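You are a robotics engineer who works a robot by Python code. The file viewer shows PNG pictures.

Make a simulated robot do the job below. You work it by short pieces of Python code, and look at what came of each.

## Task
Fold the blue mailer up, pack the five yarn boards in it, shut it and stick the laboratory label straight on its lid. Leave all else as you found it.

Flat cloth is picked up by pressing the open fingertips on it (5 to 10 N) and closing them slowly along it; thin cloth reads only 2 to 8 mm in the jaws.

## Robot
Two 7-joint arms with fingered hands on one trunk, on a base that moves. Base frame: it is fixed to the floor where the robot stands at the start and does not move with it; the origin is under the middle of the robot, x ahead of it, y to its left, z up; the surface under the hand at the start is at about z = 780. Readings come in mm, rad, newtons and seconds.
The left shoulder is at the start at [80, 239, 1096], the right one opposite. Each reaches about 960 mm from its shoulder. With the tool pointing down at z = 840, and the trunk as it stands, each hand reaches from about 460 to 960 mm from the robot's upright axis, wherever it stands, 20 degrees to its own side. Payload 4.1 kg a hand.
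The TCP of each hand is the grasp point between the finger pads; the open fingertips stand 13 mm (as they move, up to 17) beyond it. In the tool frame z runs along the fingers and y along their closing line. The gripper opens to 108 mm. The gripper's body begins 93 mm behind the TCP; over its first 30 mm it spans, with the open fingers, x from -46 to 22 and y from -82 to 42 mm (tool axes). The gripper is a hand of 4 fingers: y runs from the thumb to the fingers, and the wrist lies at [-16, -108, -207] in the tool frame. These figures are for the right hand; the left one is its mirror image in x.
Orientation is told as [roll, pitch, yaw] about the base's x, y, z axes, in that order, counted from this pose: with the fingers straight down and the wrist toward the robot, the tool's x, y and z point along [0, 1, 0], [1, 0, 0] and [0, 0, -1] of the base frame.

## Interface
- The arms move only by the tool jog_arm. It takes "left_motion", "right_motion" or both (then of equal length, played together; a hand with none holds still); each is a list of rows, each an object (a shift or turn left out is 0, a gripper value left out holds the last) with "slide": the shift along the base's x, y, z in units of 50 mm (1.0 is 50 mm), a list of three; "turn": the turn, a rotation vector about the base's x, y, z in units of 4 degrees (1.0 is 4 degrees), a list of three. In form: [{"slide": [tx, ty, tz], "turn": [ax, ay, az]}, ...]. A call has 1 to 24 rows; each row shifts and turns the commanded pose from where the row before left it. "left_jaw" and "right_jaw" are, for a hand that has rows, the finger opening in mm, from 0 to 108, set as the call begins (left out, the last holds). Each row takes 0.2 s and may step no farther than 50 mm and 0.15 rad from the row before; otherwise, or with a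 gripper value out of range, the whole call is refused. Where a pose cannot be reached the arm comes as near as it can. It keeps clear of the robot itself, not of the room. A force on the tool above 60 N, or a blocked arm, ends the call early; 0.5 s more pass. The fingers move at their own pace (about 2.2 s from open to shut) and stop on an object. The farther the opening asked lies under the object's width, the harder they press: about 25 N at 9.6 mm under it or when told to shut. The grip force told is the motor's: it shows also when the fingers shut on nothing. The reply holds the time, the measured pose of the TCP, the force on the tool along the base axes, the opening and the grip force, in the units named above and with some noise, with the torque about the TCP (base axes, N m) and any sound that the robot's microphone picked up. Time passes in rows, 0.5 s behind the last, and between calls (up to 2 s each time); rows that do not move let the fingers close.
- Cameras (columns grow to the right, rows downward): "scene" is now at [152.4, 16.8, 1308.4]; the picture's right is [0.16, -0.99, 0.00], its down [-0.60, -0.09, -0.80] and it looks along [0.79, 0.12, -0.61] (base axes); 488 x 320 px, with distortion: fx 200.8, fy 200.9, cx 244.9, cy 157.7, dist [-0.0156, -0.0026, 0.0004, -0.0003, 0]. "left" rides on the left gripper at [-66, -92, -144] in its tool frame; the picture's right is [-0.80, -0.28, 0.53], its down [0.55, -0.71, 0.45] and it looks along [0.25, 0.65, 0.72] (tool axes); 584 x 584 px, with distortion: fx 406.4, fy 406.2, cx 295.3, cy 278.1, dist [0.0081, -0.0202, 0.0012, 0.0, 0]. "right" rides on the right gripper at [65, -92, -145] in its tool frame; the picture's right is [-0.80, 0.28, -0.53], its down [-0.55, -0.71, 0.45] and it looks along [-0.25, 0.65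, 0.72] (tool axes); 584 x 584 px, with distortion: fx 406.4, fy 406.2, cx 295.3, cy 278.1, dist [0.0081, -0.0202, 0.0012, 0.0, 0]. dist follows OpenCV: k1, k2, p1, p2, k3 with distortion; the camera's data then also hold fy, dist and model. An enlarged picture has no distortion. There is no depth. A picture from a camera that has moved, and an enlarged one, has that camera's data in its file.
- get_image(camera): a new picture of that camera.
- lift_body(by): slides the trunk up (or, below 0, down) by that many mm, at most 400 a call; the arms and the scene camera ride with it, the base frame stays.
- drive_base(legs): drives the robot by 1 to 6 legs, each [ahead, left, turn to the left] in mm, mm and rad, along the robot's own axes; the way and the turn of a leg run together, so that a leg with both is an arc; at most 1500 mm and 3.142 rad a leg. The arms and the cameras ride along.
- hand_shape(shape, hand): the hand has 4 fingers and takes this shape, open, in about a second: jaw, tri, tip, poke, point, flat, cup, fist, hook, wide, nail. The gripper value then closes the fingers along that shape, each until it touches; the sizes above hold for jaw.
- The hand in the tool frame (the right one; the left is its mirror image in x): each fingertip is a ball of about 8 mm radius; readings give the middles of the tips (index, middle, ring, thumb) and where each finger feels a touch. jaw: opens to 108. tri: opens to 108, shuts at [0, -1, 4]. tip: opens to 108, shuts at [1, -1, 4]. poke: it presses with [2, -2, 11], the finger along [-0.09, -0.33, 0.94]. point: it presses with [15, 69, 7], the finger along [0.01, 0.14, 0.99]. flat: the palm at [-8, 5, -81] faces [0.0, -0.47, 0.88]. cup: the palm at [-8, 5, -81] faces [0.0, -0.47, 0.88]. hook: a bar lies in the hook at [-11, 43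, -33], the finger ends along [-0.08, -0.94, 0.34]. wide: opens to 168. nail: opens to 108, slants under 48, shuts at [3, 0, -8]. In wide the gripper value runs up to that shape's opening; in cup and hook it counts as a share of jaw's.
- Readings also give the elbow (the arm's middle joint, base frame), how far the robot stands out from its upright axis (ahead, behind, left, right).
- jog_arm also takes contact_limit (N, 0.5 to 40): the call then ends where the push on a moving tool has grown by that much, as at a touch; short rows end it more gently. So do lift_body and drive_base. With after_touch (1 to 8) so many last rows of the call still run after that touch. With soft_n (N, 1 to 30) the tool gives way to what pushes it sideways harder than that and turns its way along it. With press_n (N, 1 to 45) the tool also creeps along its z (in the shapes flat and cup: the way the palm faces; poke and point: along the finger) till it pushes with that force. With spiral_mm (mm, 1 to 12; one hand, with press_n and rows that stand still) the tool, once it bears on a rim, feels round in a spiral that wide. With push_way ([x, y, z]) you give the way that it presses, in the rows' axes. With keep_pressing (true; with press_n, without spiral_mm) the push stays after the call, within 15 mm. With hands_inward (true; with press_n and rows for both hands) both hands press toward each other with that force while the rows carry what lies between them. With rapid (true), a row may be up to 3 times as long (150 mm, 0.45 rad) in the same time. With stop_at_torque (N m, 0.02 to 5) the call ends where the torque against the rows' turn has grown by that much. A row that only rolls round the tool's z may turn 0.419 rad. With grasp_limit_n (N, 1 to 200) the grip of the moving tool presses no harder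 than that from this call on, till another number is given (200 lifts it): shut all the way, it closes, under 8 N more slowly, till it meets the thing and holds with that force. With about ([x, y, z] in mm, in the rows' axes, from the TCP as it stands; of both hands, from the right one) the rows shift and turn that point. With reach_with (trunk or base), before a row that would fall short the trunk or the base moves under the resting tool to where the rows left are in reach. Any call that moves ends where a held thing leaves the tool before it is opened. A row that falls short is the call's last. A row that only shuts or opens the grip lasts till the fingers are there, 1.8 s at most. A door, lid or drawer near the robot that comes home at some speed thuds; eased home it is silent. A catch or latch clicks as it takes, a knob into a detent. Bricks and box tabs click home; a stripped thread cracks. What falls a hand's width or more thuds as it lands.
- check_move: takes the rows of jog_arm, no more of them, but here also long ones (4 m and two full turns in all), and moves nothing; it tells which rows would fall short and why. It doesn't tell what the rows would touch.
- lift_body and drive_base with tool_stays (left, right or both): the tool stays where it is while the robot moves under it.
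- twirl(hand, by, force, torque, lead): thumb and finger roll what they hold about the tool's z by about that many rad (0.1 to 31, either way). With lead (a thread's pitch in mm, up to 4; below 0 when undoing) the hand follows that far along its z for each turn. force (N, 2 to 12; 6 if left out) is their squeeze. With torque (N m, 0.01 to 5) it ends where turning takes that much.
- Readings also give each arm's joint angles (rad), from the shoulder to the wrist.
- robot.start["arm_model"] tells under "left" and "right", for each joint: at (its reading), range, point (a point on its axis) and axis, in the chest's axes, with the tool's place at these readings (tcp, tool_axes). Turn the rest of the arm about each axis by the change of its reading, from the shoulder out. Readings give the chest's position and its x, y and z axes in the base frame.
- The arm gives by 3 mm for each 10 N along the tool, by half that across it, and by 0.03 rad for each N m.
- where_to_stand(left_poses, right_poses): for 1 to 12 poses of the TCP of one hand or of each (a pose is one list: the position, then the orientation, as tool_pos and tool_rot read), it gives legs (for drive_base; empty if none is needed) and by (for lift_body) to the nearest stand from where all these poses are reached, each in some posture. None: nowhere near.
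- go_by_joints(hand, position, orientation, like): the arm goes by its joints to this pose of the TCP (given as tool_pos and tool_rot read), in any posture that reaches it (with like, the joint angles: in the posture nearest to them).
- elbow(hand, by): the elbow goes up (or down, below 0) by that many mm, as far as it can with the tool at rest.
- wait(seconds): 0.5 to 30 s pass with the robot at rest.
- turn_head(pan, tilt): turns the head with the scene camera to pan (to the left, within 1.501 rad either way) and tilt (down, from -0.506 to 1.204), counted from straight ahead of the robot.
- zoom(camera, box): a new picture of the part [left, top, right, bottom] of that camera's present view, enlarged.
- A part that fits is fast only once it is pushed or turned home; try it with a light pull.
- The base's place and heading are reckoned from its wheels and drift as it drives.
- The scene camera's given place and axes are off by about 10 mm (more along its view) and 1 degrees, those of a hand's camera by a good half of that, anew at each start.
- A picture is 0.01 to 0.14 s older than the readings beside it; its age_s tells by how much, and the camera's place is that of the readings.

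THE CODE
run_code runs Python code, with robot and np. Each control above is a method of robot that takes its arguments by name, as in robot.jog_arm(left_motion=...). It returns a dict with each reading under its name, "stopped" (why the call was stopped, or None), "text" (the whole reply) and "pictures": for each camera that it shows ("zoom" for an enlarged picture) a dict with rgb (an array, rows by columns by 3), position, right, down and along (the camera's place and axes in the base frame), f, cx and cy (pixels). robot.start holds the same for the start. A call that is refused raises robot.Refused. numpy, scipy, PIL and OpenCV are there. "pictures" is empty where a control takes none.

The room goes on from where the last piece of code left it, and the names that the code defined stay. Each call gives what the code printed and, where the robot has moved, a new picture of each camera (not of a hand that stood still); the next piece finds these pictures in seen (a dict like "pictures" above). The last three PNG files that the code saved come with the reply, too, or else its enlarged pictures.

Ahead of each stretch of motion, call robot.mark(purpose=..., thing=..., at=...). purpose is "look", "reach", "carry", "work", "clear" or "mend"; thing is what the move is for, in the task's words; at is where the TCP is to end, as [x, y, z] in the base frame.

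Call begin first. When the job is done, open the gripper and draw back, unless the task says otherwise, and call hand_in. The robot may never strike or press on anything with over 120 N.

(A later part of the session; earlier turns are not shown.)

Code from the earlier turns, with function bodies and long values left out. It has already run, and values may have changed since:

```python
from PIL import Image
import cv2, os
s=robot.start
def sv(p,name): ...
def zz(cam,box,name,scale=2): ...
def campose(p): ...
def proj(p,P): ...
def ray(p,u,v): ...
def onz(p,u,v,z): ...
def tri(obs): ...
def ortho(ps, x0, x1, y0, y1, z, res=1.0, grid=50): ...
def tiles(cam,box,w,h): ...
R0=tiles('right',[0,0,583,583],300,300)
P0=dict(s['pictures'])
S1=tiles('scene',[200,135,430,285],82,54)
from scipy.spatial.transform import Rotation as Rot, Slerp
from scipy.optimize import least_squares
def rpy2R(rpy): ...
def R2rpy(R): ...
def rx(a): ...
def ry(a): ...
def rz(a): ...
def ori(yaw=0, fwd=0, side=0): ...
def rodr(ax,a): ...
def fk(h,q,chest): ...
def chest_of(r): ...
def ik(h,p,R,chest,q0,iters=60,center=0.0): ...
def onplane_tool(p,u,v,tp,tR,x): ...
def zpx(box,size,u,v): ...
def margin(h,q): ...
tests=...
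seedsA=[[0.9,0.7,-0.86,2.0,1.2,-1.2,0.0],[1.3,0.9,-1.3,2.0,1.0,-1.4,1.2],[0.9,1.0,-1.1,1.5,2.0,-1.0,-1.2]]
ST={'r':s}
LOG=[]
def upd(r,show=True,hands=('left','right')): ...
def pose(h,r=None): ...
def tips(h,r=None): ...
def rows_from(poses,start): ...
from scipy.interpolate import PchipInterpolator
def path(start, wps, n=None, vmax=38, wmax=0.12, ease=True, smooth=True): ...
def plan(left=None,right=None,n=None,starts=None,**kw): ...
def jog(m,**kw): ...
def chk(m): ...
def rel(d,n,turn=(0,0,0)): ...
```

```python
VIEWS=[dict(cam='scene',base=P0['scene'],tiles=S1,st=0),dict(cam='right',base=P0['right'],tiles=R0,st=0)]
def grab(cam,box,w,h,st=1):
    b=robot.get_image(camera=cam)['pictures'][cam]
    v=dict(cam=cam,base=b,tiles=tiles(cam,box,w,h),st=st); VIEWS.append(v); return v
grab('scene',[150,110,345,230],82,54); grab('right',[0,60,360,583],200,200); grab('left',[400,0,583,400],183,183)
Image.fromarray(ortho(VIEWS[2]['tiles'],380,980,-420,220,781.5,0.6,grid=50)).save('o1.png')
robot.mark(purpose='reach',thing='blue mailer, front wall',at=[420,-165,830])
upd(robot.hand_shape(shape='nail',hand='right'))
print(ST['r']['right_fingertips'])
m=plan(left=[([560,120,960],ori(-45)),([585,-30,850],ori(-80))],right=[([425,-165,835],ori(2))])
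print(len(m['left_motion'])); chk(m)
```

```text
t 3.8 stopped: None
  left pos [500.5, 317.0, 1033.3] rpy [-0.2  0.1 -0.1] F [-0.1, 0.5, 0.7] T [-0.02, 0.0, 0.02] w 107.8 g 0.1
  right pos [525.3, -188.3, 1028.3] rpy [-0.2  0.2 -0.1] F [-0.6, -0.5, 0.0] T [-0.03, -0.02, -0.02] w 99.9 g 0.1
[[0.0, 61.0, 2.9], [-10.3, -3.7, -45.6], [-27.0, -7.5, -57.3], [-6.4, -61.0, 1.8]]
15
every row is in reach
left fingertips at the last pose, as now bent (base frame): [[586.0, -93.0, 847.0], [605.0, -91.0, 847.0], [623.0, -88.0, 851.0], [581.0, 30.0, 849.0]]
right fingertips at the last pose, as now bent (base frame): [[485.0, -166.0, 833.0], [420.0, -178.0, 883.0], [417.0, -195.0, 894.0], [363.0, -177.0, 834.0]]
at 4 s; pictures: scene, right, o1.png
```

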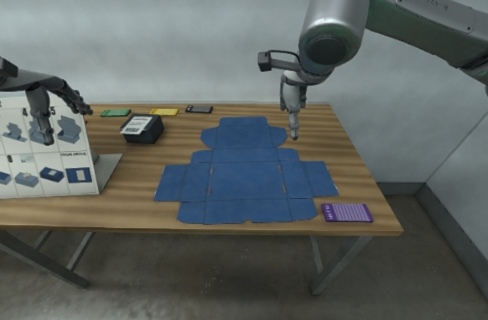

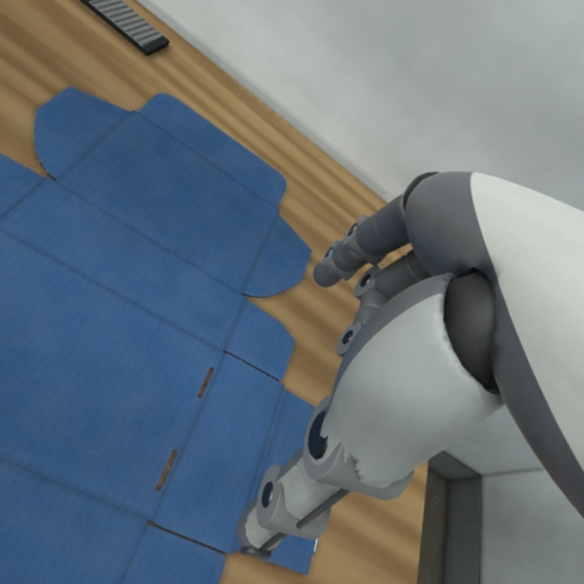

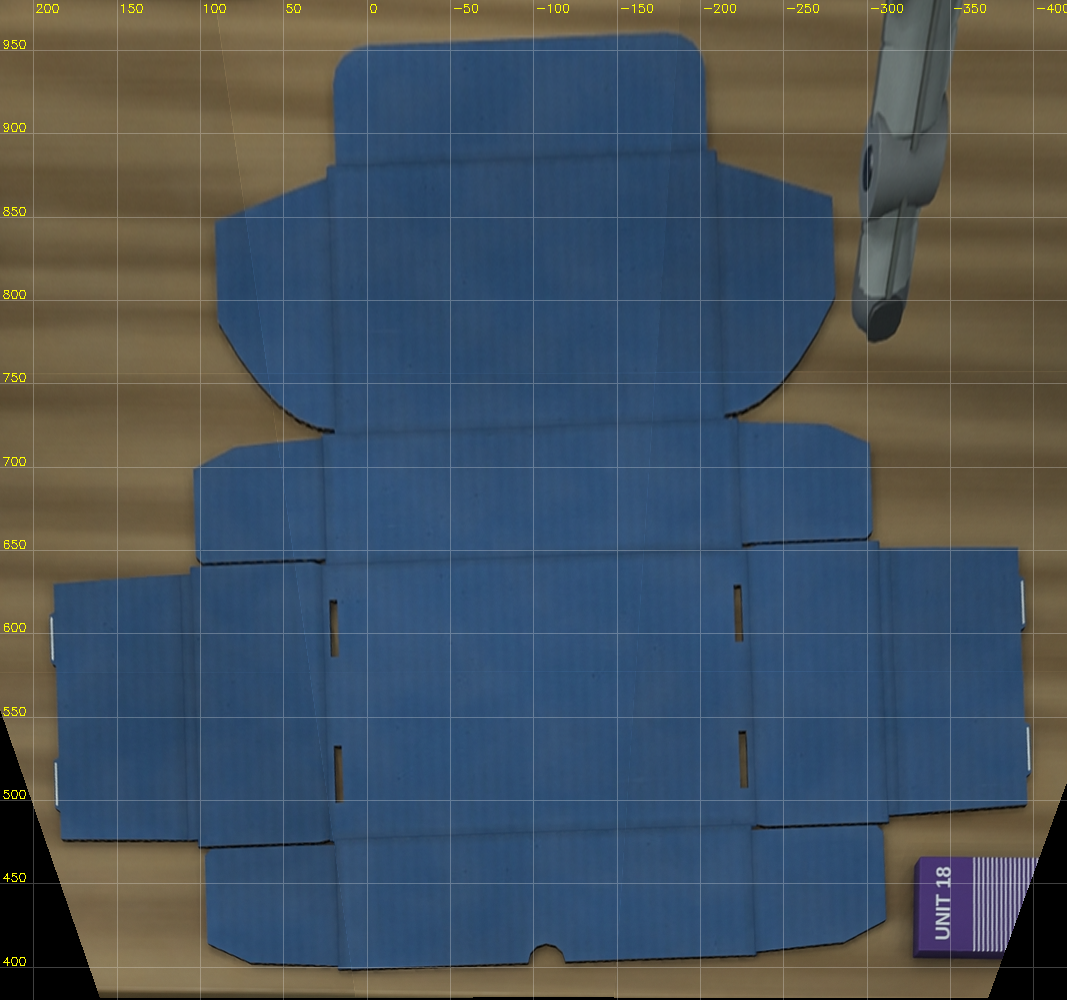

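```python
jog(m,left_jaw=60,right_jaw=36)
print(ST['r']['right_fingertips'],ST['r']['left_fingertips'],ST['r']['right_joint angles'],ST['r']['left_joint angles'],ST['r']['chest position'])
```

```text
t 10.1 stopped: None
  left pos [585.1, -32.6, 852.1] rpy [  0.2  -0.1 -79.9] F [0.2, -0.1, 1.2] T [0.01, -0.01, -0.01] w 60.5 g 0.1
  right pos [423.5, -167.7, 834.8] rpy [0.2 0.2 1.8] F [0.2, 0.4, 0.2] T [0.02, -0.02, 0.0] w 35.5 g 0.2
  > left joints allow a turn about the tool's z of: [2.967, -2.793]
  > right joints allow a turn about the tool's z of: [4.887, -1.047]
[[1.9, 25.1, -8.1], [-9.0, -3.5, -50.9], [-27.3, -8.6, -59.5], [-0.8, -25.9, -8.5]] [[-9.3, 37.4, 3.8], [10.2, 37.4, 3.1], [26.7, 39.1, 0.4], [4.3, -37.6, 3.9]] [1.274, 0.787, -1.187, 2.335, -2.309, 1.721, -1.464] [0.892, 0.665, -0.639, 1.902, 1.358, -1.393, -0.258] [-26.2, -99.8, 1092.9]
at 10 s; pictures: scene, right, left
```

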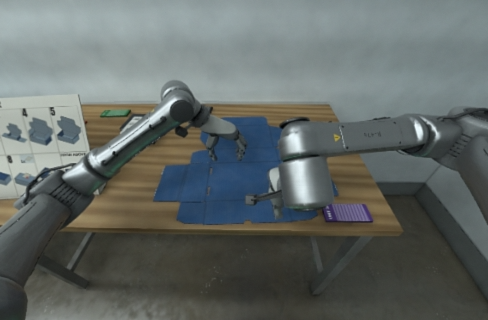

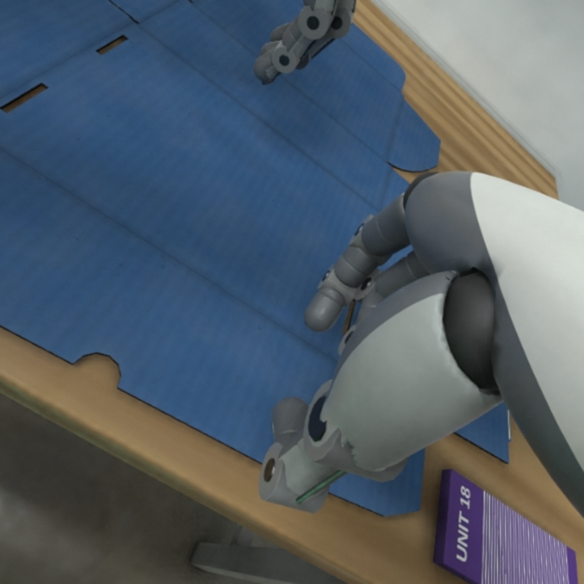

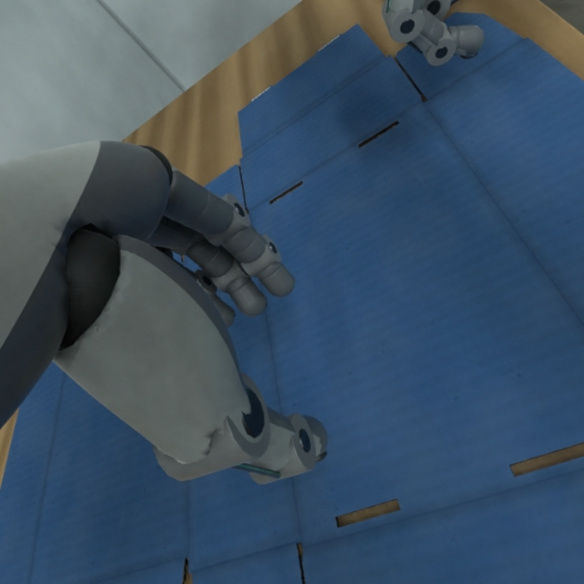

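```python
grab('right',[0,0,583,583],210,210); grab('left',[150,0,583,583],210,210)
REF=VIEWS[2]
def px2xy(u,v): return (980-v*0.6,220-u*0.6)
KP={'slLB':(334,614),'slLF':(338,774),'slRB':(738,613),'slRF':(743,758),'notch':(547,952),'earLF':(208,943),'earRF':(886,920),'earLF2':(251,964),'earRF2':(843,942),
'inLF':(62,840),'inLB':(54,584),'inRF':(1027,805),'inRB':(1018,548),'tabLB':(52,640),'tabLF':(57,786),'tabRB':(1022,605),'tabRF':(1028,750),
'earLB':(194,469),'earRB':(870,443),'dustL':(215,222),'dustR':(832,197),'dustL2':(219,325),'dustR2':(835,297),'lidL':(327,170),'lidR':(716,155),'tuckL':(342,54),'tuckR':(695,42),
'rootL':(328,432),'rootR':(732,416),'cLF':(331,843),'cRF':(755,827),'cLB':(322,562),'cRB':(745,545),'rimLF':(200,843),'rimRF':(887,820),'rimLB':(194,569),'rimRB':(877,542),'fwL':(338,968),'fwR':(755,954)}
KP={k:px2xy(*v) for k,v in KP.items()}
CAL={c:np.zeros(6) for c in ('scene','left','right')}
def corr(p,cam,cal=None):
    c=(cal or CAL)[cam]; C,R=campose(p)
    R2=Rot.from_rotvec(c[3:]).as_matrix()@R
    q=dict(p); q['position']=C+c[:3]@R; q['right'],q['down'],q['along']=R2; return q
def feat(im):
    im=im.astype(np.float32); g=np.log(im.mean(2)+8); c=(im[...,2]-im[...,0])/(im.sum(2)+20)
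    return np.dstack([g*0.6,c*3]).astype(np.float32)
def match_all(zb=782,rad=22,half=14,res=0.4,thr=0.8,pos=None):
    obs=[]
    for k,(x,y) in KP.items():
        ref=feat(ortho(REF['tiles'],x-half,x+half,y-half,y+half,781.5,res,grid=0))
        u,v=proj(REF['base'],[x,y,781.5])[0]; obs.append((k,2,u,v,1.0))
        for i,V in enumerate(VIEWS):
            if i==2: continue
            xx,yy=(pos[k] if pos else (x,y))
            ts=[corr(t,V['cam']) for t in V['tiles']]
            im=ortho(ts,xx-half-rad,xx+half+rad,yy-half-rad,yy+half+rad,zb,res,grid=0)
            if (im.sum(2)==0).mean()>0.6: continue
            sc=cv2.matchTemplate(feat(im),ref,cv2.TM_CCOEFF_NORMED); _,mx,_,(c,r)=cv2.minMaxLoc(sc)
            if mx<thr or min(c,r)<1 or c>sc.shape[1]-2 or r>sc.shape[0]-2: continue
            if (im[r:r+ref.shape[0],c:c+ref.shape[1]].sum(2)==0).mean()>0.01: continue
            dc=0.5*(sc[r,c-1]-sc[r,c+1])/(sc[r,c-1]-2*sc[r,c]+sc[r,c+1]); dr=0.5*(sc[r-1,c]-sc[r+1,c])/(sc[r-1,c]-2*sc[r,c]+sc[r+1,c])
            X=xx+rad-(r+dr)*res; Y=yy+rad-(c+dc)*res
            u,v=proj(corr(V['base'],V['cam']),[X,Y,zb])[0]; obs.append((k,i,u,v,mx))
    return obs
OBS=match_all()
from collections import Counter
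print(Counter(o[1] for o in OBS))
def bundle(OBS,zfix=None):
    ks=list(KP); cams=['scene','left','right']; nv=len(VIEWS)
    def unpack(x):
        cal={c:x[6*i:6*i+6] for i,c in enumerate(cams)}; z=x[18]; d0=x[19:22]; pv=x[22:22+6*nv].reshape(nv,6); pts=x[22+6*nv:].reshape(-1,2); return cal,z,d0,pv,pts
    ki=np.array([ks.index(o[0]) for o in OBS]); vi=np.array([o[1] for o in OBS])
    dirs=np.array([campose(VIEWS[o[1]]['base'])[1]@ray(VIEWS[o[1]]['base'],o[2],o[3])[1] for o in OBS])
    def f(x,split=False):
        cal,z,d0,pv,pts=unpack(x); res=np.zeros((len(OBS),2))
        for i,V in enumerate(VIEWS):
            mk=vi==i
            if not mk.any(): continue
            C,R=campose(corr(V['base'],V['cam'],cal)); C=C+pv[i,:3]; R=R@Rot.from_rotvec(pv[i,3:]).as_matrix().T
            d=dirs[mk]@R; X=C+d*((z-C[2])/d[:,2])[:,None]; X=X[:,:2]
            if V['st']==0: X=X@rz(np.degrees(d0[2]))[:2,:2].T+d0[:2]
            res[mk]=X-pts[ki[mk]]
        if split: return res
        pr=[np.r_[cal[c][:3]/(8 if c=='scene' else 5),cal[c][3:]/(0.014 if c=='scene' else 0.008)] for c in cams]
        return np.r_[res.ravel()/0.4,np.concatenate(pr),(z-(zfix or 782))/(0.3 if zfix else 10),d0/[2,2,0.003],(pv/[0.4,0.4,0.4,0.001,0.001,0.001]).ravel()]
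    x0=np.r_[np.zeros(18),782,np.zeros(3+6*nv),np.array([KP[k] for k in ks]).ravel()]
    so=least_squares(f,x0,loss='soft_l1',x_scale='jac',max_nfev=40); cal,z,d0,pv,pts=unpack(so.x); res=f(so.x,True)
    print('z',z,'drift',d0,'rms by view',[(i,round(float(np.median(np.linalg.norm(res[vi==i],axis=1))),2)) for i in range(nv) if (vi==i).any()])
    for c in cams: print(c,cal[c][:3],np.degrees(cal[c][3:]))
    return cal,z,{k:pts[i] for i,k in enumerate(ks)},res
cal,ZB,PTS,res=bundle(OBS)
zz('left',[385,0,495,80],'z1.png',1.5)
zz('right',[240,270,370,520],'z2.png',1.5)
```

```text
Counter({2: 39, 0: 37, 3: 14, 6: 13, 1: 12, 5: 12, 4: 8})
z 783.3283868099378 drift [-0.47 -1.2  -0.  ] rms by view [(0, 0.16), (1, 0.19), (2, 0.16), (3, 0.26), (4, 0.22), (5, 0.15), (6, 0.3)]
scene [-3.03 10.52  3.8 ] [-0.21  0.68 -0.02]
left [4.69 4.47 1.59] [ 0.1  -0.58 -0.05]
right [ 2.25 -5.23 -0.99] [0.26 0.71 0.16]
at 10 s; pictures: z1.png, z2.png
```

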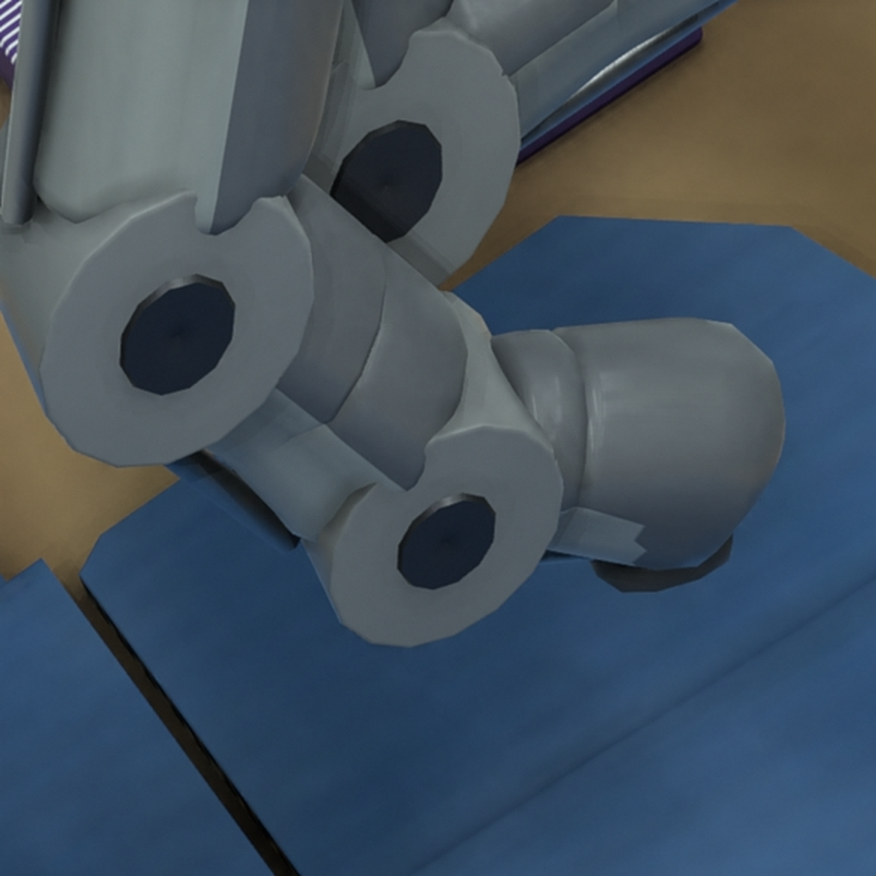

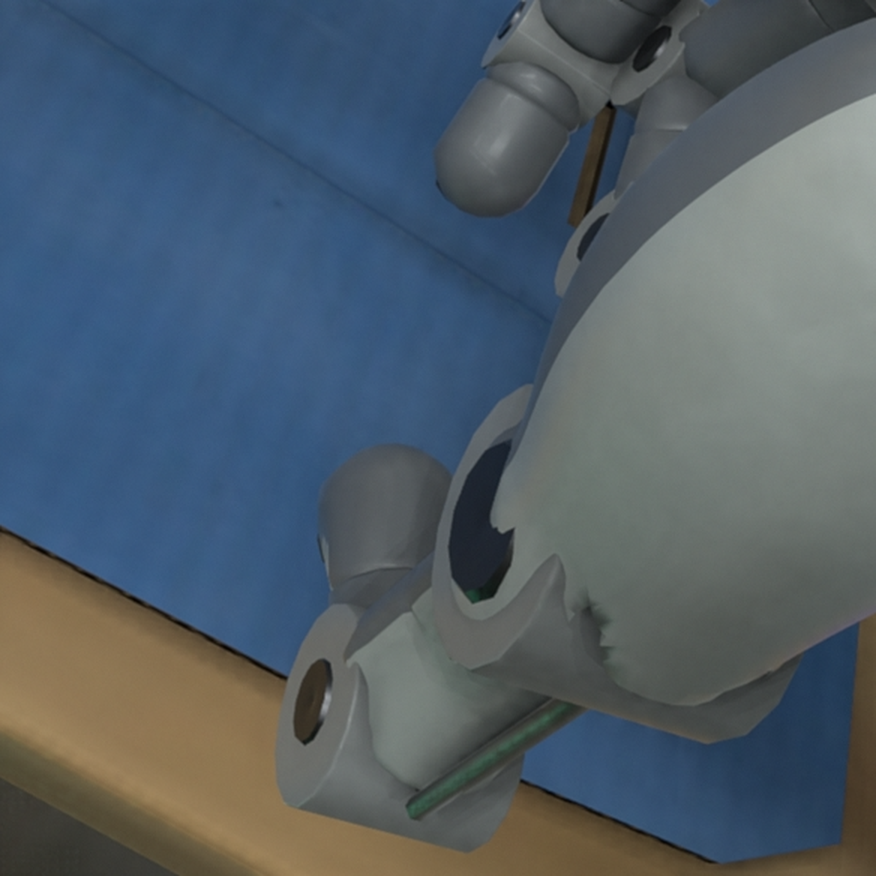

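```python
CAL=cal
OBS=match_all(zb=ZB,rad=5,pos=PTS,thr=0.75); print(Counter(o[1] for o in OBS))
cal,ZB,PTS,res=bundle(OBS); CAL=cal
c=np.mean([PTS[k] for k in ('slLB','slLF','slRB','slRF')],0)
vv=(PTS['tabLB']+PTS['tabLF']+PTS['inLF']+PTS['inLB']-PTS['tabRB']-PTS['tabRF']-PTS['inRF']-PTS['inRB']); vv/=np.linalg.norm(vv)
yaw0=np.degrees(np.arctan2(-vv[0],vv[1])); print(c,yaw0)
for k,p in PTS.items(): print(k,((p-c)@rz(yaw0)[:2,:2]).round(1),end='; ')
def orthoB(ps,u0,u1,v0,v1,w,res=0.4,grid=10,B=None):
    B=B or BOX; Rb=rz(B['yaw']); o=np.array([*B['c'],B['z']]); qs=[]
    for p in (ps if isinstance(ps,list) else [ps]):
        q=dict(p); q['position']=(np.array(p['position'])-o)@Rb
        for k in ('right','down','along'): q[k]=np.array(p[k])@Rb
        qs.append(q)
    return ortho(qs,u0,u1,v0,v1,w,res,grid)
BOX=dict(c=c,yaw=yaw0,z=ZB)
ts=[corr(t,'scene') for t in REF['tiles']]
Image.fromarray(orthoB(ts,-185,180,-305,10,0,0.3,10)).save('o1.png')
Image.fromarray(orthoB(ts,140,410,-305,10,0,0.3,10)).save('o2.png')
```

```text
Counter({2: 39, 0: 37, 3: 15, 1: 14, 6: 12, 5: 11, 4: 8})
z 783.1150247311635 drift [-0.38 -1.17 -0.  ] rms by view [(0, 0.13), (1, 0.25), (2, 0.14), (3, 0.22), (4, 0.16), (5, 0.15), (6, 0.27)]
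scene [-3.22 10.61  2.93] [-0.2   0.64 -0.04]
left [4.02 4.99 1.69] [ 0.02 -0.68 -0.07]
right [ 2.19 -4.8  -1.42] [0.27 0.67 0.15]
[554.03 -92.19] 2.166912147642024
slLB [ 49.2 118.9]; slLF [-45.7 119.2]; slRB [  41.2 -118.9]; slRF [ -44.6 -119.2]; notch [-154.7   -0.8]; earLF [-142.7  198.8]; earRF [-142.8 -199.6]; earLF2 [-155.9  174. ]; earRF2 [-155.  -173.5]; inLF [-78.7 283.5]; inLB [ 73.1 283.9]; inRF [ -78.2 -284.1]; inRB [  72.8 -283.8]; tabLB [ 39.9 286. ]; tabLF [-46.6 285.6]; tabRB [  39.2 -285.2]; tabRF [ -46.1 -285.8]; earLB [138.1 199.1]; earRB [ 138.  -199.4]; dustL [284.3 182.3]; dustR [ 284.1 -181.5]; dustL2 [223.3 181.8]; dustR2 [ 225.  -181.3]; lidL [312.5 115.5]; lidR [ 311.8 -114.2]; tuckL [381.  104.2]; tuckR [ 379.3 -103.9]; rootL [157.  118.9]; rootR [ 157.2 -118.6]; cLF [-86.1 124.6]; cRF [ -85.6 -124.7]; cLB [ 80.2 125.1]; cRB [  80.7 -124.3]; rimLF [-83.4 201.9]; rimRF [ -84.  -202.1]; rimLB [ 78.9 201. ]; rimRB [  79.5 -201.5]; fwL [-160.1  122.7]; fwR [-160.1 -122.2];
at 10 s; pictures: o1.png, o2.png
```

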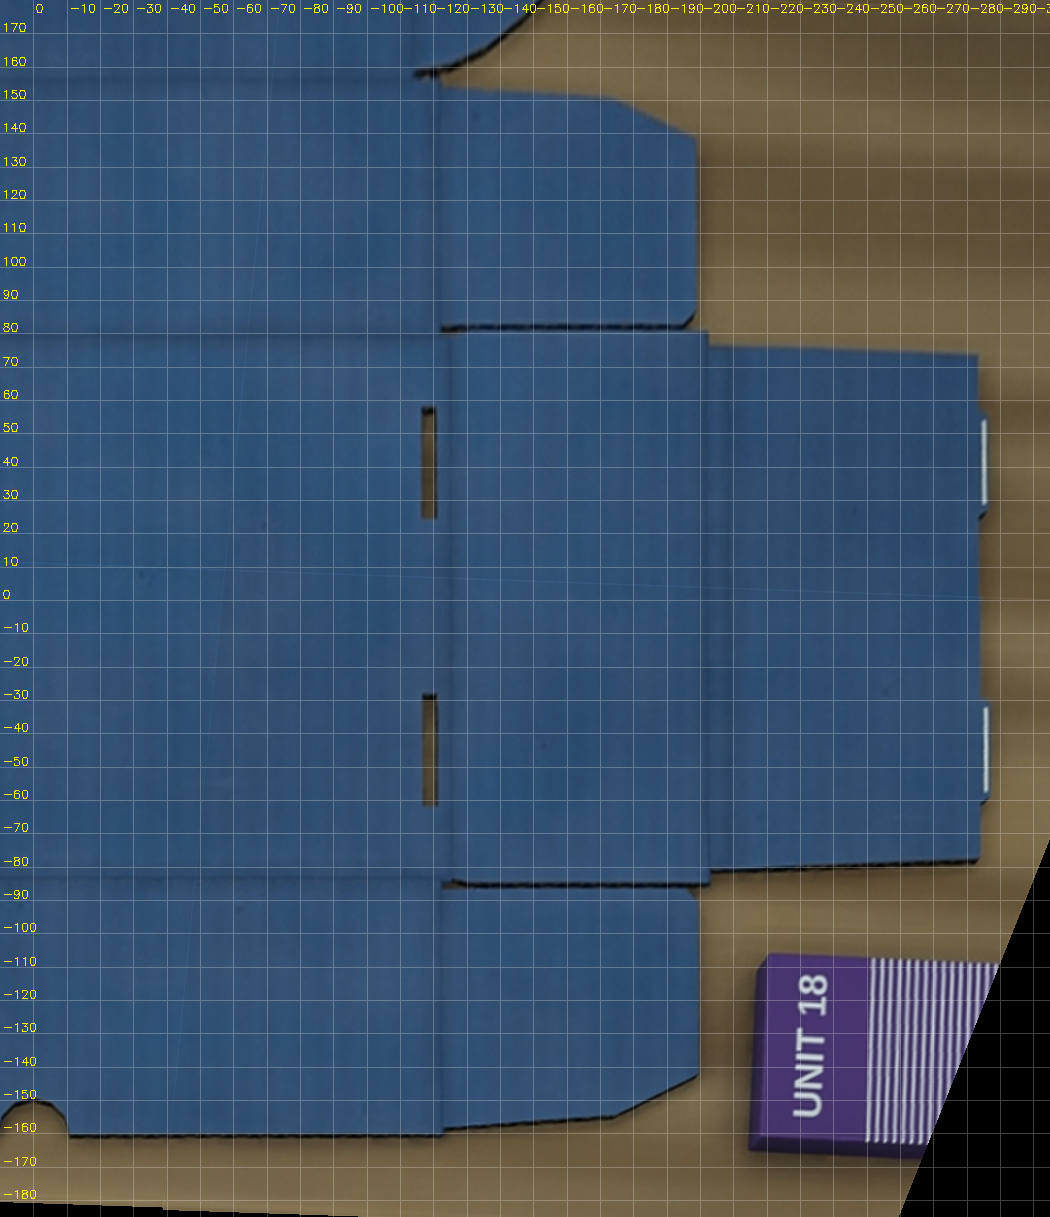

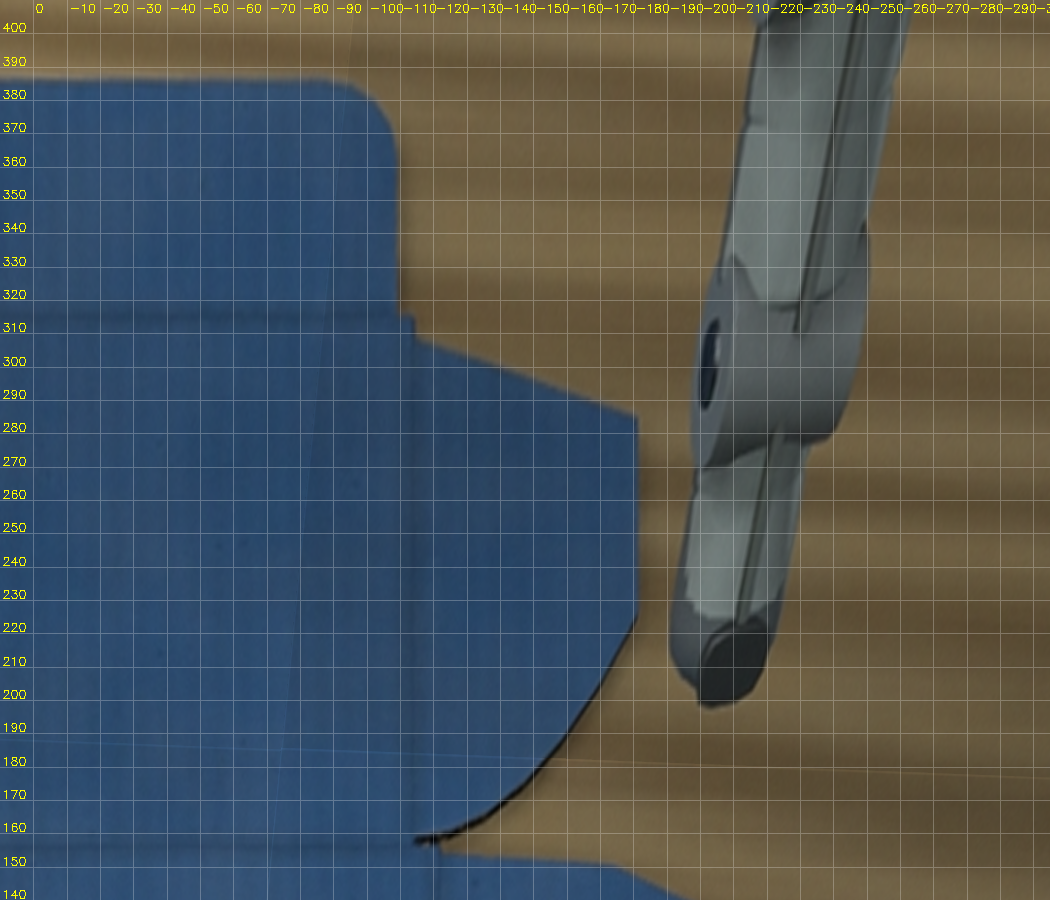

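```python
BOX['c']=BOX['c']+rz(yaw0)[:2,:2]@np.array([-2.0,0]); print(BOX)
def B(u,v,w=0,Bx=None):
    Bx=Bx or BOX; return rz(Bx['yaw'])@np.array([u,v,w],float)+np.array([*Bx['c'],Bx['z']])
def iB(p,Bx=None):
    Bx=Bx or BOX; return (np.asarray(p,float)-np.array([*Bx['c'],Bx['z']]))@rz(Bx['yaw'])
def oB(yaw=0,fwd=0,side=0): return ori(yaw+BOX['yaw'],fwd,side)
z=corr(zz('left',[385,0,495,80],'z1.png',1.5),'left')
pr,Rr=pose('right')
for n,u,v,x in [('PIP',178,335,12),('DIP',447,540,11),('ball',672,440,1.9),('nail rear',597,570,1.9),('nail low',640,592,1.9),('nail front',730,555,1.9),('ball front',783,410,1.9),('ball top',690,320,1.9),('DIP low',400,646,10)]:
    print(n,onplane_tool(z,u/1.5,v/1.5,pr,Rr,x))
print(proj(z,tips('right'))*1.5)
zr=corr(zz('right',[240,270,370,520],'z2.png',1.5),'right'); print(proj(zr,tips('right'))*1.5)
for n,u,v,x in [('th IP',312,700,7),('th MCP',480,520,8),('th ball',388,510,-0.8)]:
    print(n,onplane_tool(zr,u/1.5,v/1.5,pr,Rr,x))
zs=corr(zz('scene',[195,110,260,170],'z3.png',2),'scene'); print(proj(zs,tips('left'))*2)
```

```text
{'c': array([552.03, -92.27]), 'yaw': np.float64(2.166912147642024), 'z': np.float64(783.1150247311635)}
PIP [ 12.    51.88 -42.7 ]
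DIP [ 11.    40.9  -19.23]
ball [ 1.9  23.91 -9.82]
nail rear [ 1.9  30.49 -4.32]
nail low [ 1.9  28.25 -0.81]
nail front [ 1.9  22.15  0.68]
ball front [ 1.9  16.88 -6.95]
ball top [  1.9   21.11 -16.79]
DIP low [ 10.    45.41 -13.67]
[[ 660.76  472.83]
 [ 896.97 -570.04]
 [ 810.08 -867.88]
 [1428.42  -68.62]]
[[483.31 159.48]
 [734.5  272.96]
 [927.14 382.55]
 [387.44 521.7 ]]
th IP [  7.   -50.21 -21.15]
th MCP [  8.   -37.62 -44.42]
th ball [ -0.8  -24.32  -7.73]
[[612.97 519.96]
 [603.49 475.16]
 [600.96 432.92]
 [359.27 519.97]]
at 10 s; pictures: z1.png, z2.png, z3.png
```

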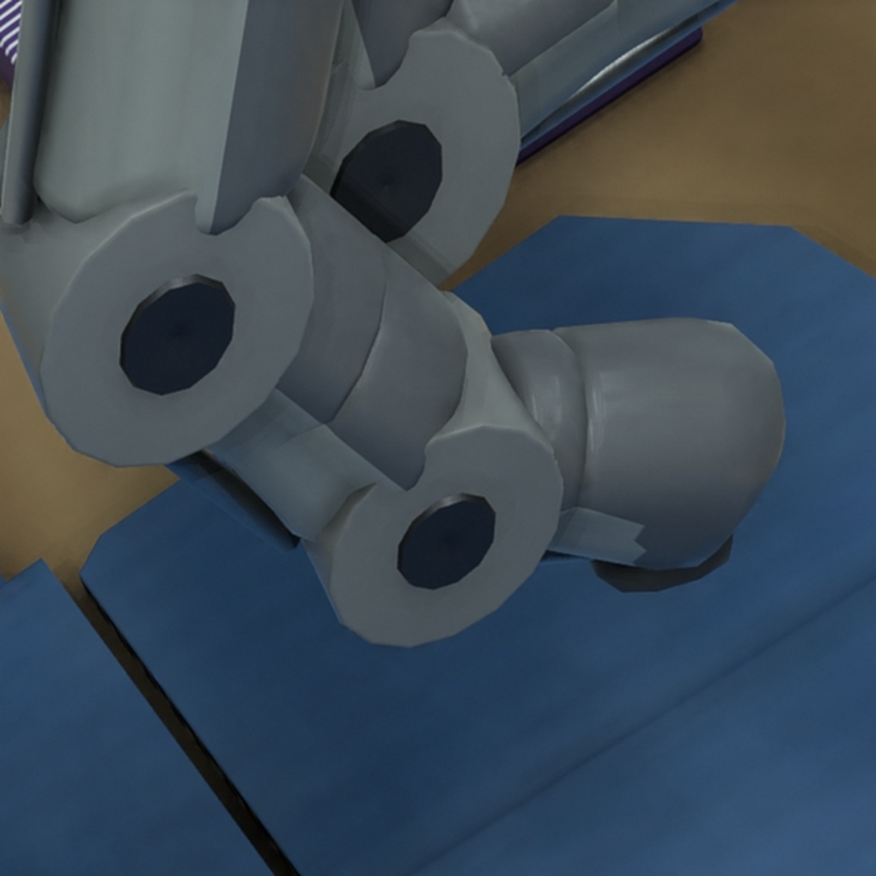

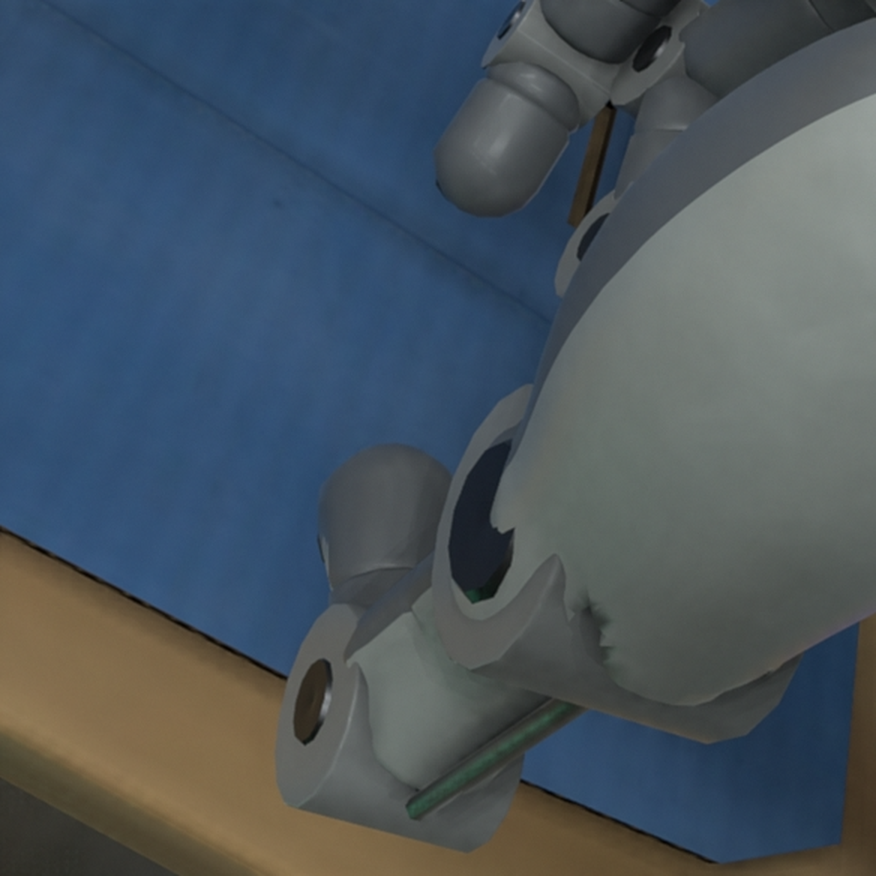

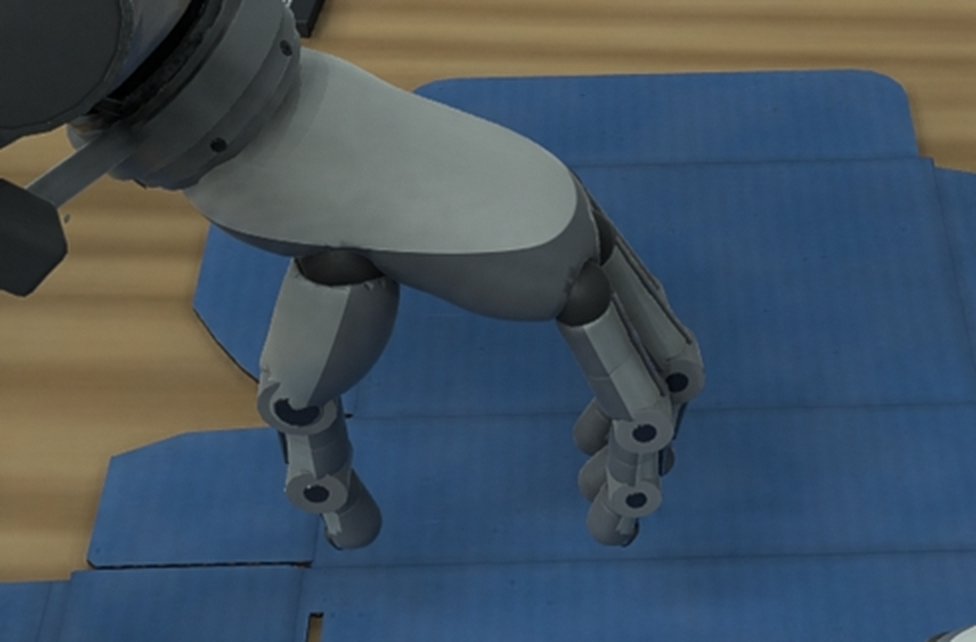

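```python
pl,Rl=pose('left')
for n,u,v,x in [('thumb base',335,268,0),('thumb MCP',298,412,-8),('thumb IP',316,493,-6),('th bulge',397,300,0),('th outer',260,370,0),('palm mid',420,283,-12),('palm low',520,318,-12),('idx MCP',585,292,-9),('idx PIP',644,432,-18),('idx DIP',636,499,-17),('knuckle top',570,180,-12),('back',400,90,-12),('wrist low',185,190,-10),('cam',20,235,-66)]:
    print(n,onplane_tool(zs,u/2,v/2,pl,Rl,x).round(0))
def tcp_for(tip_world,R,tip_tool): return np.asarray(tip_world,float)-R@np.asarray(tip_tool,float)
TH=np.array([-0.8,-25.9,-8.5]); IX=np.array([1.9,25.1,-8.1])
Rn=oB(0,4)
robot.mark(purpose='reach',thing='blue mailer, floor and front wall',at=list(tcp_for(B(-168,-62,7),Rn,TH)))
jog(plan(left=[(B(10,58,18),oB(-85))],right=[(tcp_for(B(-168,-62,15),Rn,TH),Rn)],n=6))
r=jog({'left_motion':rel([0,0,-5],3)+rel([0,0,0],9)},press_n=10,keep_pressing=True)
print(iB(tips('left')),iB(tips('right')))
```

```text
thumb base [  0. -34. -93.]
thumb MCP [ -8. -49. -51.]
thumb IP [ -6. -48. -18.]
th bulge [  0. -19. -80.]
th outer [ -0. -58. -61.]
palm mid [-12. -12. -94.]
palm low [-12.  14. -78.]
idx MCP [ -9.  32. -82.]
idx PIP [-18.  46. -37.]
idx DIP [-17.  43. -11.]
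knuckle top [ -12.   29. -121.]
back [ -12.  -12. -153.]
wrist low [ -10.  -68. -129.]
cam [ -66.  -99. -159.]
t 11.8 stopped: None
  left pos [558.3, -32.4, 800.9] rpy [  0.   -0.1 -82.7] F [0.3, -0.6, -0.5] T [0.02, 0.0, 0.01] w 60.5 g 0.1
  right pos [413.6, -159.0, 793.0] rpy [ 0.  -4.5  2.3] F [0.7, -0.3, -0.4] T [0.02, 0.02, 0.01] w 35.8 g 0.1
  > left joints allow a turn about the tool's z of: [2.967, -1.745]
  > right joints allow a turn about the tool's z of: [4.887, -1.222]
t 14.5 stopped: None
  left pos [558.8, -33.1, 795.4] rpy [  0.2  -0.1 -82.5] F [-0.6, 2.1, 8.9] T [-0.09, -0.09, 0.03] w 59.9 g 0.1
  right pos [413.3, -159.2, 793.2] rpy [ 0.1 -4.2  2.3] F [0.3, -0.2, 0.1] T [0.02, 0.0, 0.02] w 35.8 g 0.0
  > left_mean force: [-1.0, 0.74, 11.02]
  > left_touch: [-, [11.7, 35.6, 13.0], -, [0.3, -43.4, 13.5]]
  > right_mean force: [-0.25, 0.18, -0.1]
  > left joints allow a turn about the tool's z of: [2.967, -1.745]
[[ 3.76 21.62  7.89]
 [22.82 22.9   8.26]
 [39.22 22.42 12.03]
 [ 9.81 96.71  8.36]] [[-116.73  -59.69   20.02]
 [-148.39  -70.7    60.58]
 [-154.08  -89.02   68.76]
 [-167.62  -62.5    16.65]]
at 15 s; pictures: scene, right, left
```

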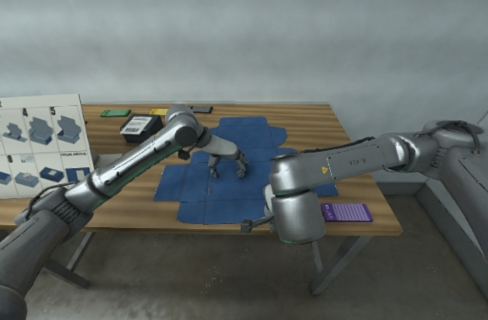

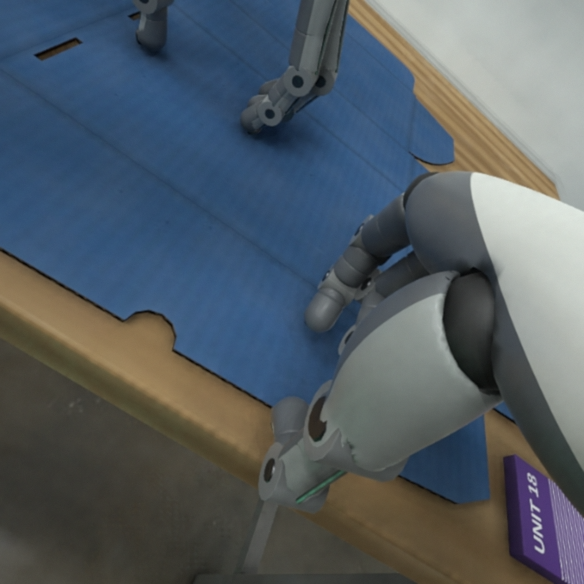

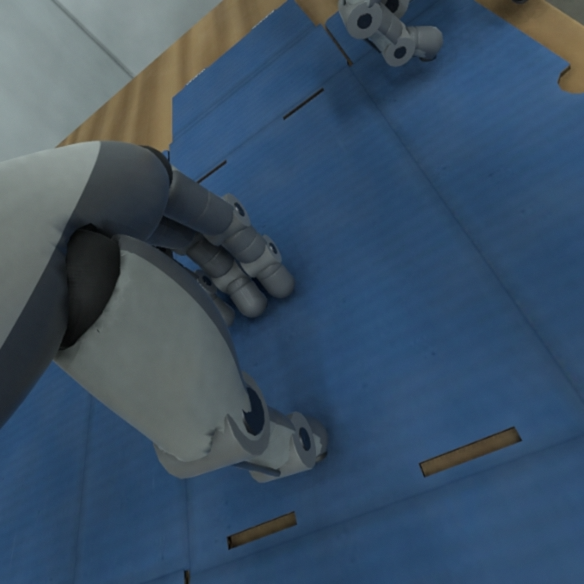

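```python
BOX['z']=782.3
def bv(u,v,w=0): return rz(BOX['yaw'])@np.array([u,v,w],float)
def st(h):
    r=ST['r']; print('  ',h,'tips(box)',iB(tips(h))[[0,3]].round(1).tolist(),'tool',[r[h+'_fingertips'][i] for i in (0,3)])
robot.mark(purpose='work',thing='blue mailer, front wall',at=list(pose('right')[0]+bv(10,0,-9)))
r=jog({'right_motion':rel([0,0,-7],3)+rel([0,0,0],5)},press_n=3,push_way=[0,0,-1]); st('right')
r=jog({'right_motion':rel(bv(8,0),5)+rel([0,0,0],3)},press_n=3,push_way=[0,0,-1]); st('right')
zz('right',[230,340,350,460],'z1.png',1.5)
```

```text
t 16.6 stopped: None
  left pos [558.9, -33.1, 795.2] rpy [  0.3  -0.6 -82.7] F [0.0, 1.0, 8.6] T [-0.22, -0.12, 0.02] w 59.9 g 0.0
  right pos [413.3, -159.0, 782.5] rpy [ 0.  -4.5  2.3] F [-0.3, -0.4, 4.0] T [0.02, -0.08, -0.01] w 36.7 g 0.1
  > left_mean force: [-1.01, 1.85, 9.98]
  > left_touch: [-, [10.7, 37.5, 13.6], -, [-0.6, -42.3, 11.8]]
  > right_mean force: [0.19, -0.11, 2.56]
  > right_touch: [[5.7, 23.2, 0.9], -, -, -]
  > right joints allow a turn about the tool's z of: [5.76, -1.396]
   right tips(box) [[-116.8, -59.5, 10.2], [-168.9, -62.5, 7.1]] tool [[1.9, 25.1, -8.1], [-1.0, -27.1, -9.0]]
t 18.7 stopped: None
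  left pos [559.0, -33.2, 795.4] rpy [  0.3   0.  -82.6] F [0.8, -1.1, 9.4] T [0.21, -0.05, -0.03] w 60.8 g 0.0
  right pos [420.0, -158.4, 782.2] rpy [ 0.  -4.4  2.3] F [-3.6, 0.9, 2.9] T [0.03, 0.02, -0.01] w 37.3 g 0.1
  > left_mean force: [-0.31, -0.03, 9.58]
  > left_touch: [-, [10.1, 37.9, 12.6], -, [0.1, -42.0, 12.5]]
  > right_mean force: [-3.96, 0.21, 3.38]
  > right_touch: [[3.7, 24.5, 1.8], -, -, [-3.1, -23.0, 0.6]]
  > right joints allow a turn about the tool's z of: [5.76, -1.222]
   right tips(box) [[-108.0, -60.3, 9.3], [-163.3, -62.1, 5.7]] tool [[0.7, 27.1, -7.4], [-0.9, -28.3, -8.0]]
at 19 s; pictures: scene, right, z1.png
```

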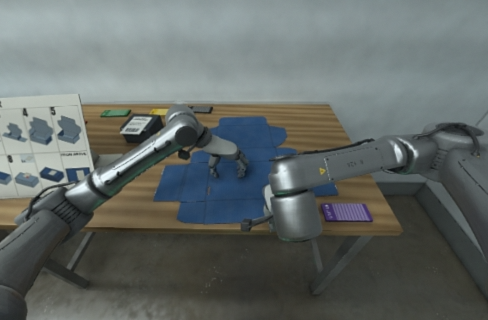

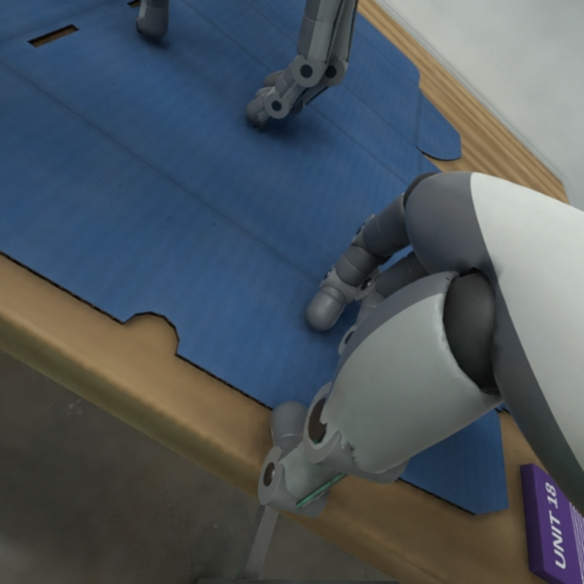

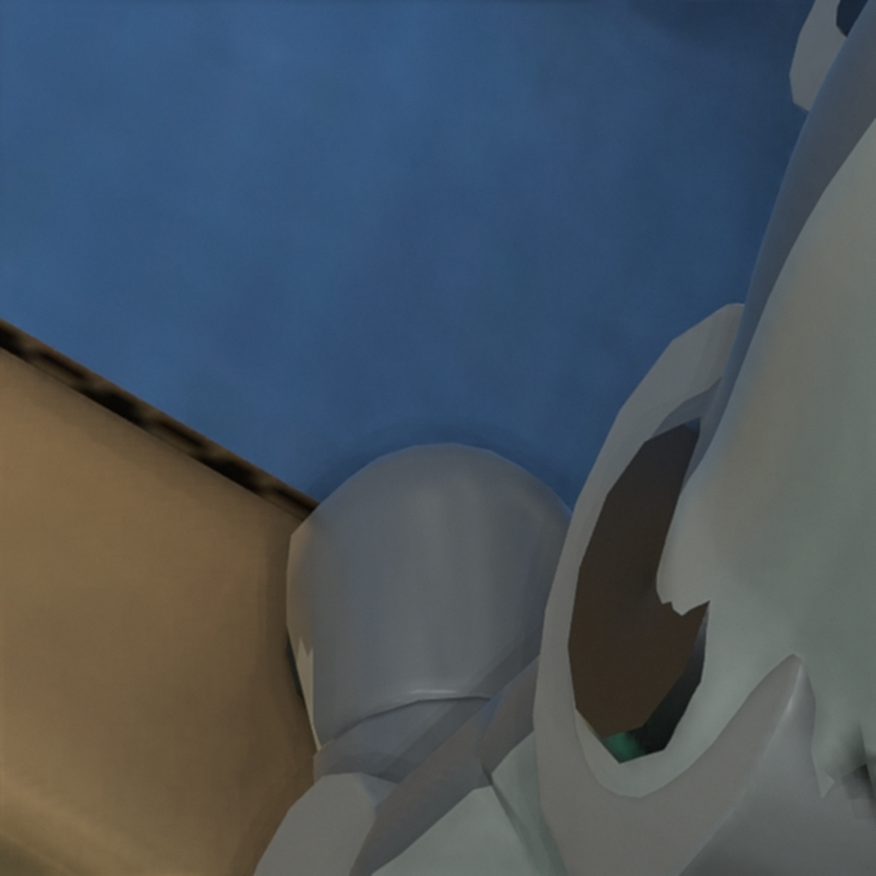

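```python
def arc_rows(R,th0,th1,n,dirv,squeeze=0.0):
    # dirv: unit vector from the free edge toward the crease (horizontal)
    th=np.radians(np.linspace(th0,th1,n+1)); Rr=R-np.linspace(0,squeeze,n+1)
    P=np.outer(-Rr*np.cos(th),dirv)+np.outer(Rr*np.sin(th),[0,0,1])
    return [{'slide':[float(x) for x in d/50],'turn':[0,0,0]} for d in np.diff(P,axis=0)]
r=jog({'right_motion':arc_rows(77,0,14,7,bv(1,0),0.7)+rel([0,0,0],3)}); st('right')
```

```text
t 21.1 stopped: None
  left pos [559.2, -33.6, 794.8] rpy [  0.2  -0.2 -83. ] F [2.1, -1.3, 10.4] T [0.01, -0.04, 0.03] w 60.5 g 0.0
  right pos [424.5, -157.8, 799.6] rpy [ 0.1 -4.4  2.3] F [0.0, -0.2, 0.8] T [-0.01, -0.02, 0.01] w 36.5 g 0.0
  > left_mean force: [2.4, -1.54, 10.09]
  > left_touch: [-, [10.8, 37.5, 13.7], -, [0.1, -41.6, 12.9]]
  > right_mean force: [0.0, -0.01, -0.05]
  > right joints allow a turn about the tool's z of: [4.887, -1.222]
   right tips(box) [[-104.4, -59.6, 27.0], [-156.9, -62.4, 23.7]] tool [[1.0, 26.2, -7.7], [-1.6, -26.4, -8.5]]
at 21 s; pictures: scene, right
```

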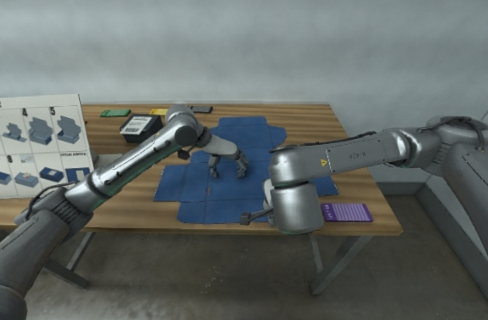

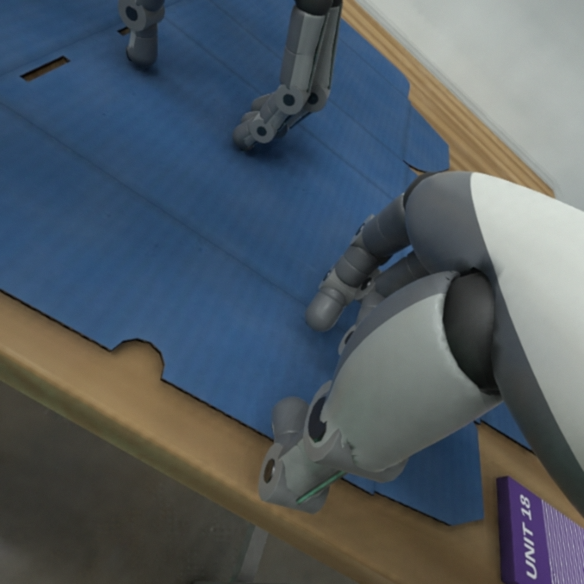

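```python
# model of the blank: panels in flat (u,v) coordinates, and the crease tree
def mir(pts,sg): return [(u,v*sg) for u,v in pts]
A_,B_,H_=81.2,125.3,77.1
PAN={'floor':(None,None,[(-A_,-B_),(A_,-B_),(A_,B_),(-A_,B_)]),
 'front':('floor',((-A_,0),(0,1)),[(-A_,-122.5),(-158.3,-122.5),(-158.3,-10),(-148,0),(-158.3,10),(-158.3,122.5),(-A_,122.5)]),
 'back':('floor',((A_,0),(0,-1)),[(A_,-122.5),(158.3,-122.5),(158.3,122.5),(A_,122.5)]),
 'lid':('back',((158.3,0),(0,-1)),[(158.3,-114.5),(317.3,-114.5),(317.3,114.5),(158.3,114.5)]),
 'tuck':('lid',((317.3,0),(0,-1)),[(317.3,-109.3),(370,-109.3),(383,-103),(388.3,-90),(388.3,90),(383,103),(370,109.3),(317.3,109.3)])}
for n,sg in (('L',1),('R',-1)):
    PAN['fe'+n]=('front',((0,122.5*sg),(sg,0)),mir([(-84,122.5),(-84,196),(-88,199.3),(-140.5,199.3),(-153,174),(-156.3,122.5)],sg))
    PAN['be'+n]=('back',((0,122.5*sg),(sg,0)),mir([(84,122.5),(84,196),(88,199.3),(140.5,199.3),(153,174),(156.3,122.5)],sg))
    PAN['s'+n]=('floor',((0,B_*sg),(sg,0)),mir([(-82.8,B_),(-82.8,202.5),(82.8,202.5),(82.8,B_)],sg))
    PAN['r'+n]=('s'+n,((0,202.5*sg),(sg,0)),mir([(-78.7,202.5),(-78.7,209),(78.7,209),(78.7,202.5)],sg))
    PAN['i'+n]=('r'+n,((0,209*sg),(sg,0)),mir([(-78.7,209),(-75.7,283.7),(-58,283.7),(-57,286.5),(-29,286.5),(-28,283.7),(28,283.7),(29,286.5),(57,286.5),(58,283.7),(75.7,283.7),(78.7,209)],sg))
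    PAN['d'+n]=('lid',((0,114.5*sg),(sg,0)),mir([(159.5,114.5),(161,125),(169,139),(184,154),(204,169),(227,181.3),(287,181.3),(310,114.5)],sg))
ANG={k:0. for k in PAN}
HW=-1.0
def ptf(name,ang):
    par,cr,_=PAN[name]
    if par is None: return np.eye(3),np.zeros(3)
    Rp,tp=ptf(par,ang); o=np.array([*cr[0],HW]); Ri=rodr(np.array([*cr[1],0.]),np.radians(ang.get(name,0)))
    return Rp@Ri,Rp@(o-Ri@o)+tp
def ppt(name,u,v,w=0,ang=None,Bx=None):
    R,t=ptf(name,ang or ANG); return B(*(R@np.array([u,v,w])+t),Bx=Bx)
def overlay(p,cam,name,ang=None,Bx=None,scale=2,extra=None,only=None):
    q=corr(p,cam); im=cv2.resize(np.asarray(p['rgb']).astype(np.uint8),None,fx=scale,fy=scale,interpolation=cv2.INTER_CUBIC)
    for k,(par,cr,pts) in PAN.items():
        if only and k not in only: continue
        P=np.array([ppt(k,u,v,0,ang,Bx) for u,v in pts]); P=np.vstack([P,P[:1]])
        D=np.vstack([np.linspace(P[i],P[i+1],8) for i in range(len(P)-1)]); uv=proj(q,D)
        for a,b in zip(uv[:-1],uv[1:]):
            if min(a[0],b[0])>-3000 and np.abs(np.r_[a,b]).max()<3000: cv2.line(im,tuple(((a+.5)*scale*8-4).astype(int)),tuple(((b+.5)*scale*8-4).astype(int)),(255,255,0),1,cv2.LINE_AA,3)
    for X in (extra if extra is not None else []):
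        a=proj(q,X)[0]; cv2.circle(im,tuple(((a+.5)*scale).astype(int)),3,(255,0,0),-1)
    Image.fromarray(im).save(name); return q
def zo(cam,box,name,scale=2,**kw):
    return overlay(robot.zoom(camera=cam,box=box)['pictures']['zoom'],cam,name,scale=scale,**kw)
zo('scene',[150,150,280,235],'z1.png')
zo('right',[0,0,583,583],'z2.png',scale=1.5)
zo('right',[90,300,230,440],'z3.png',scale=1.5)
```

```text
at 21 s; pictures: z1.png, z2.png, z3.png
```

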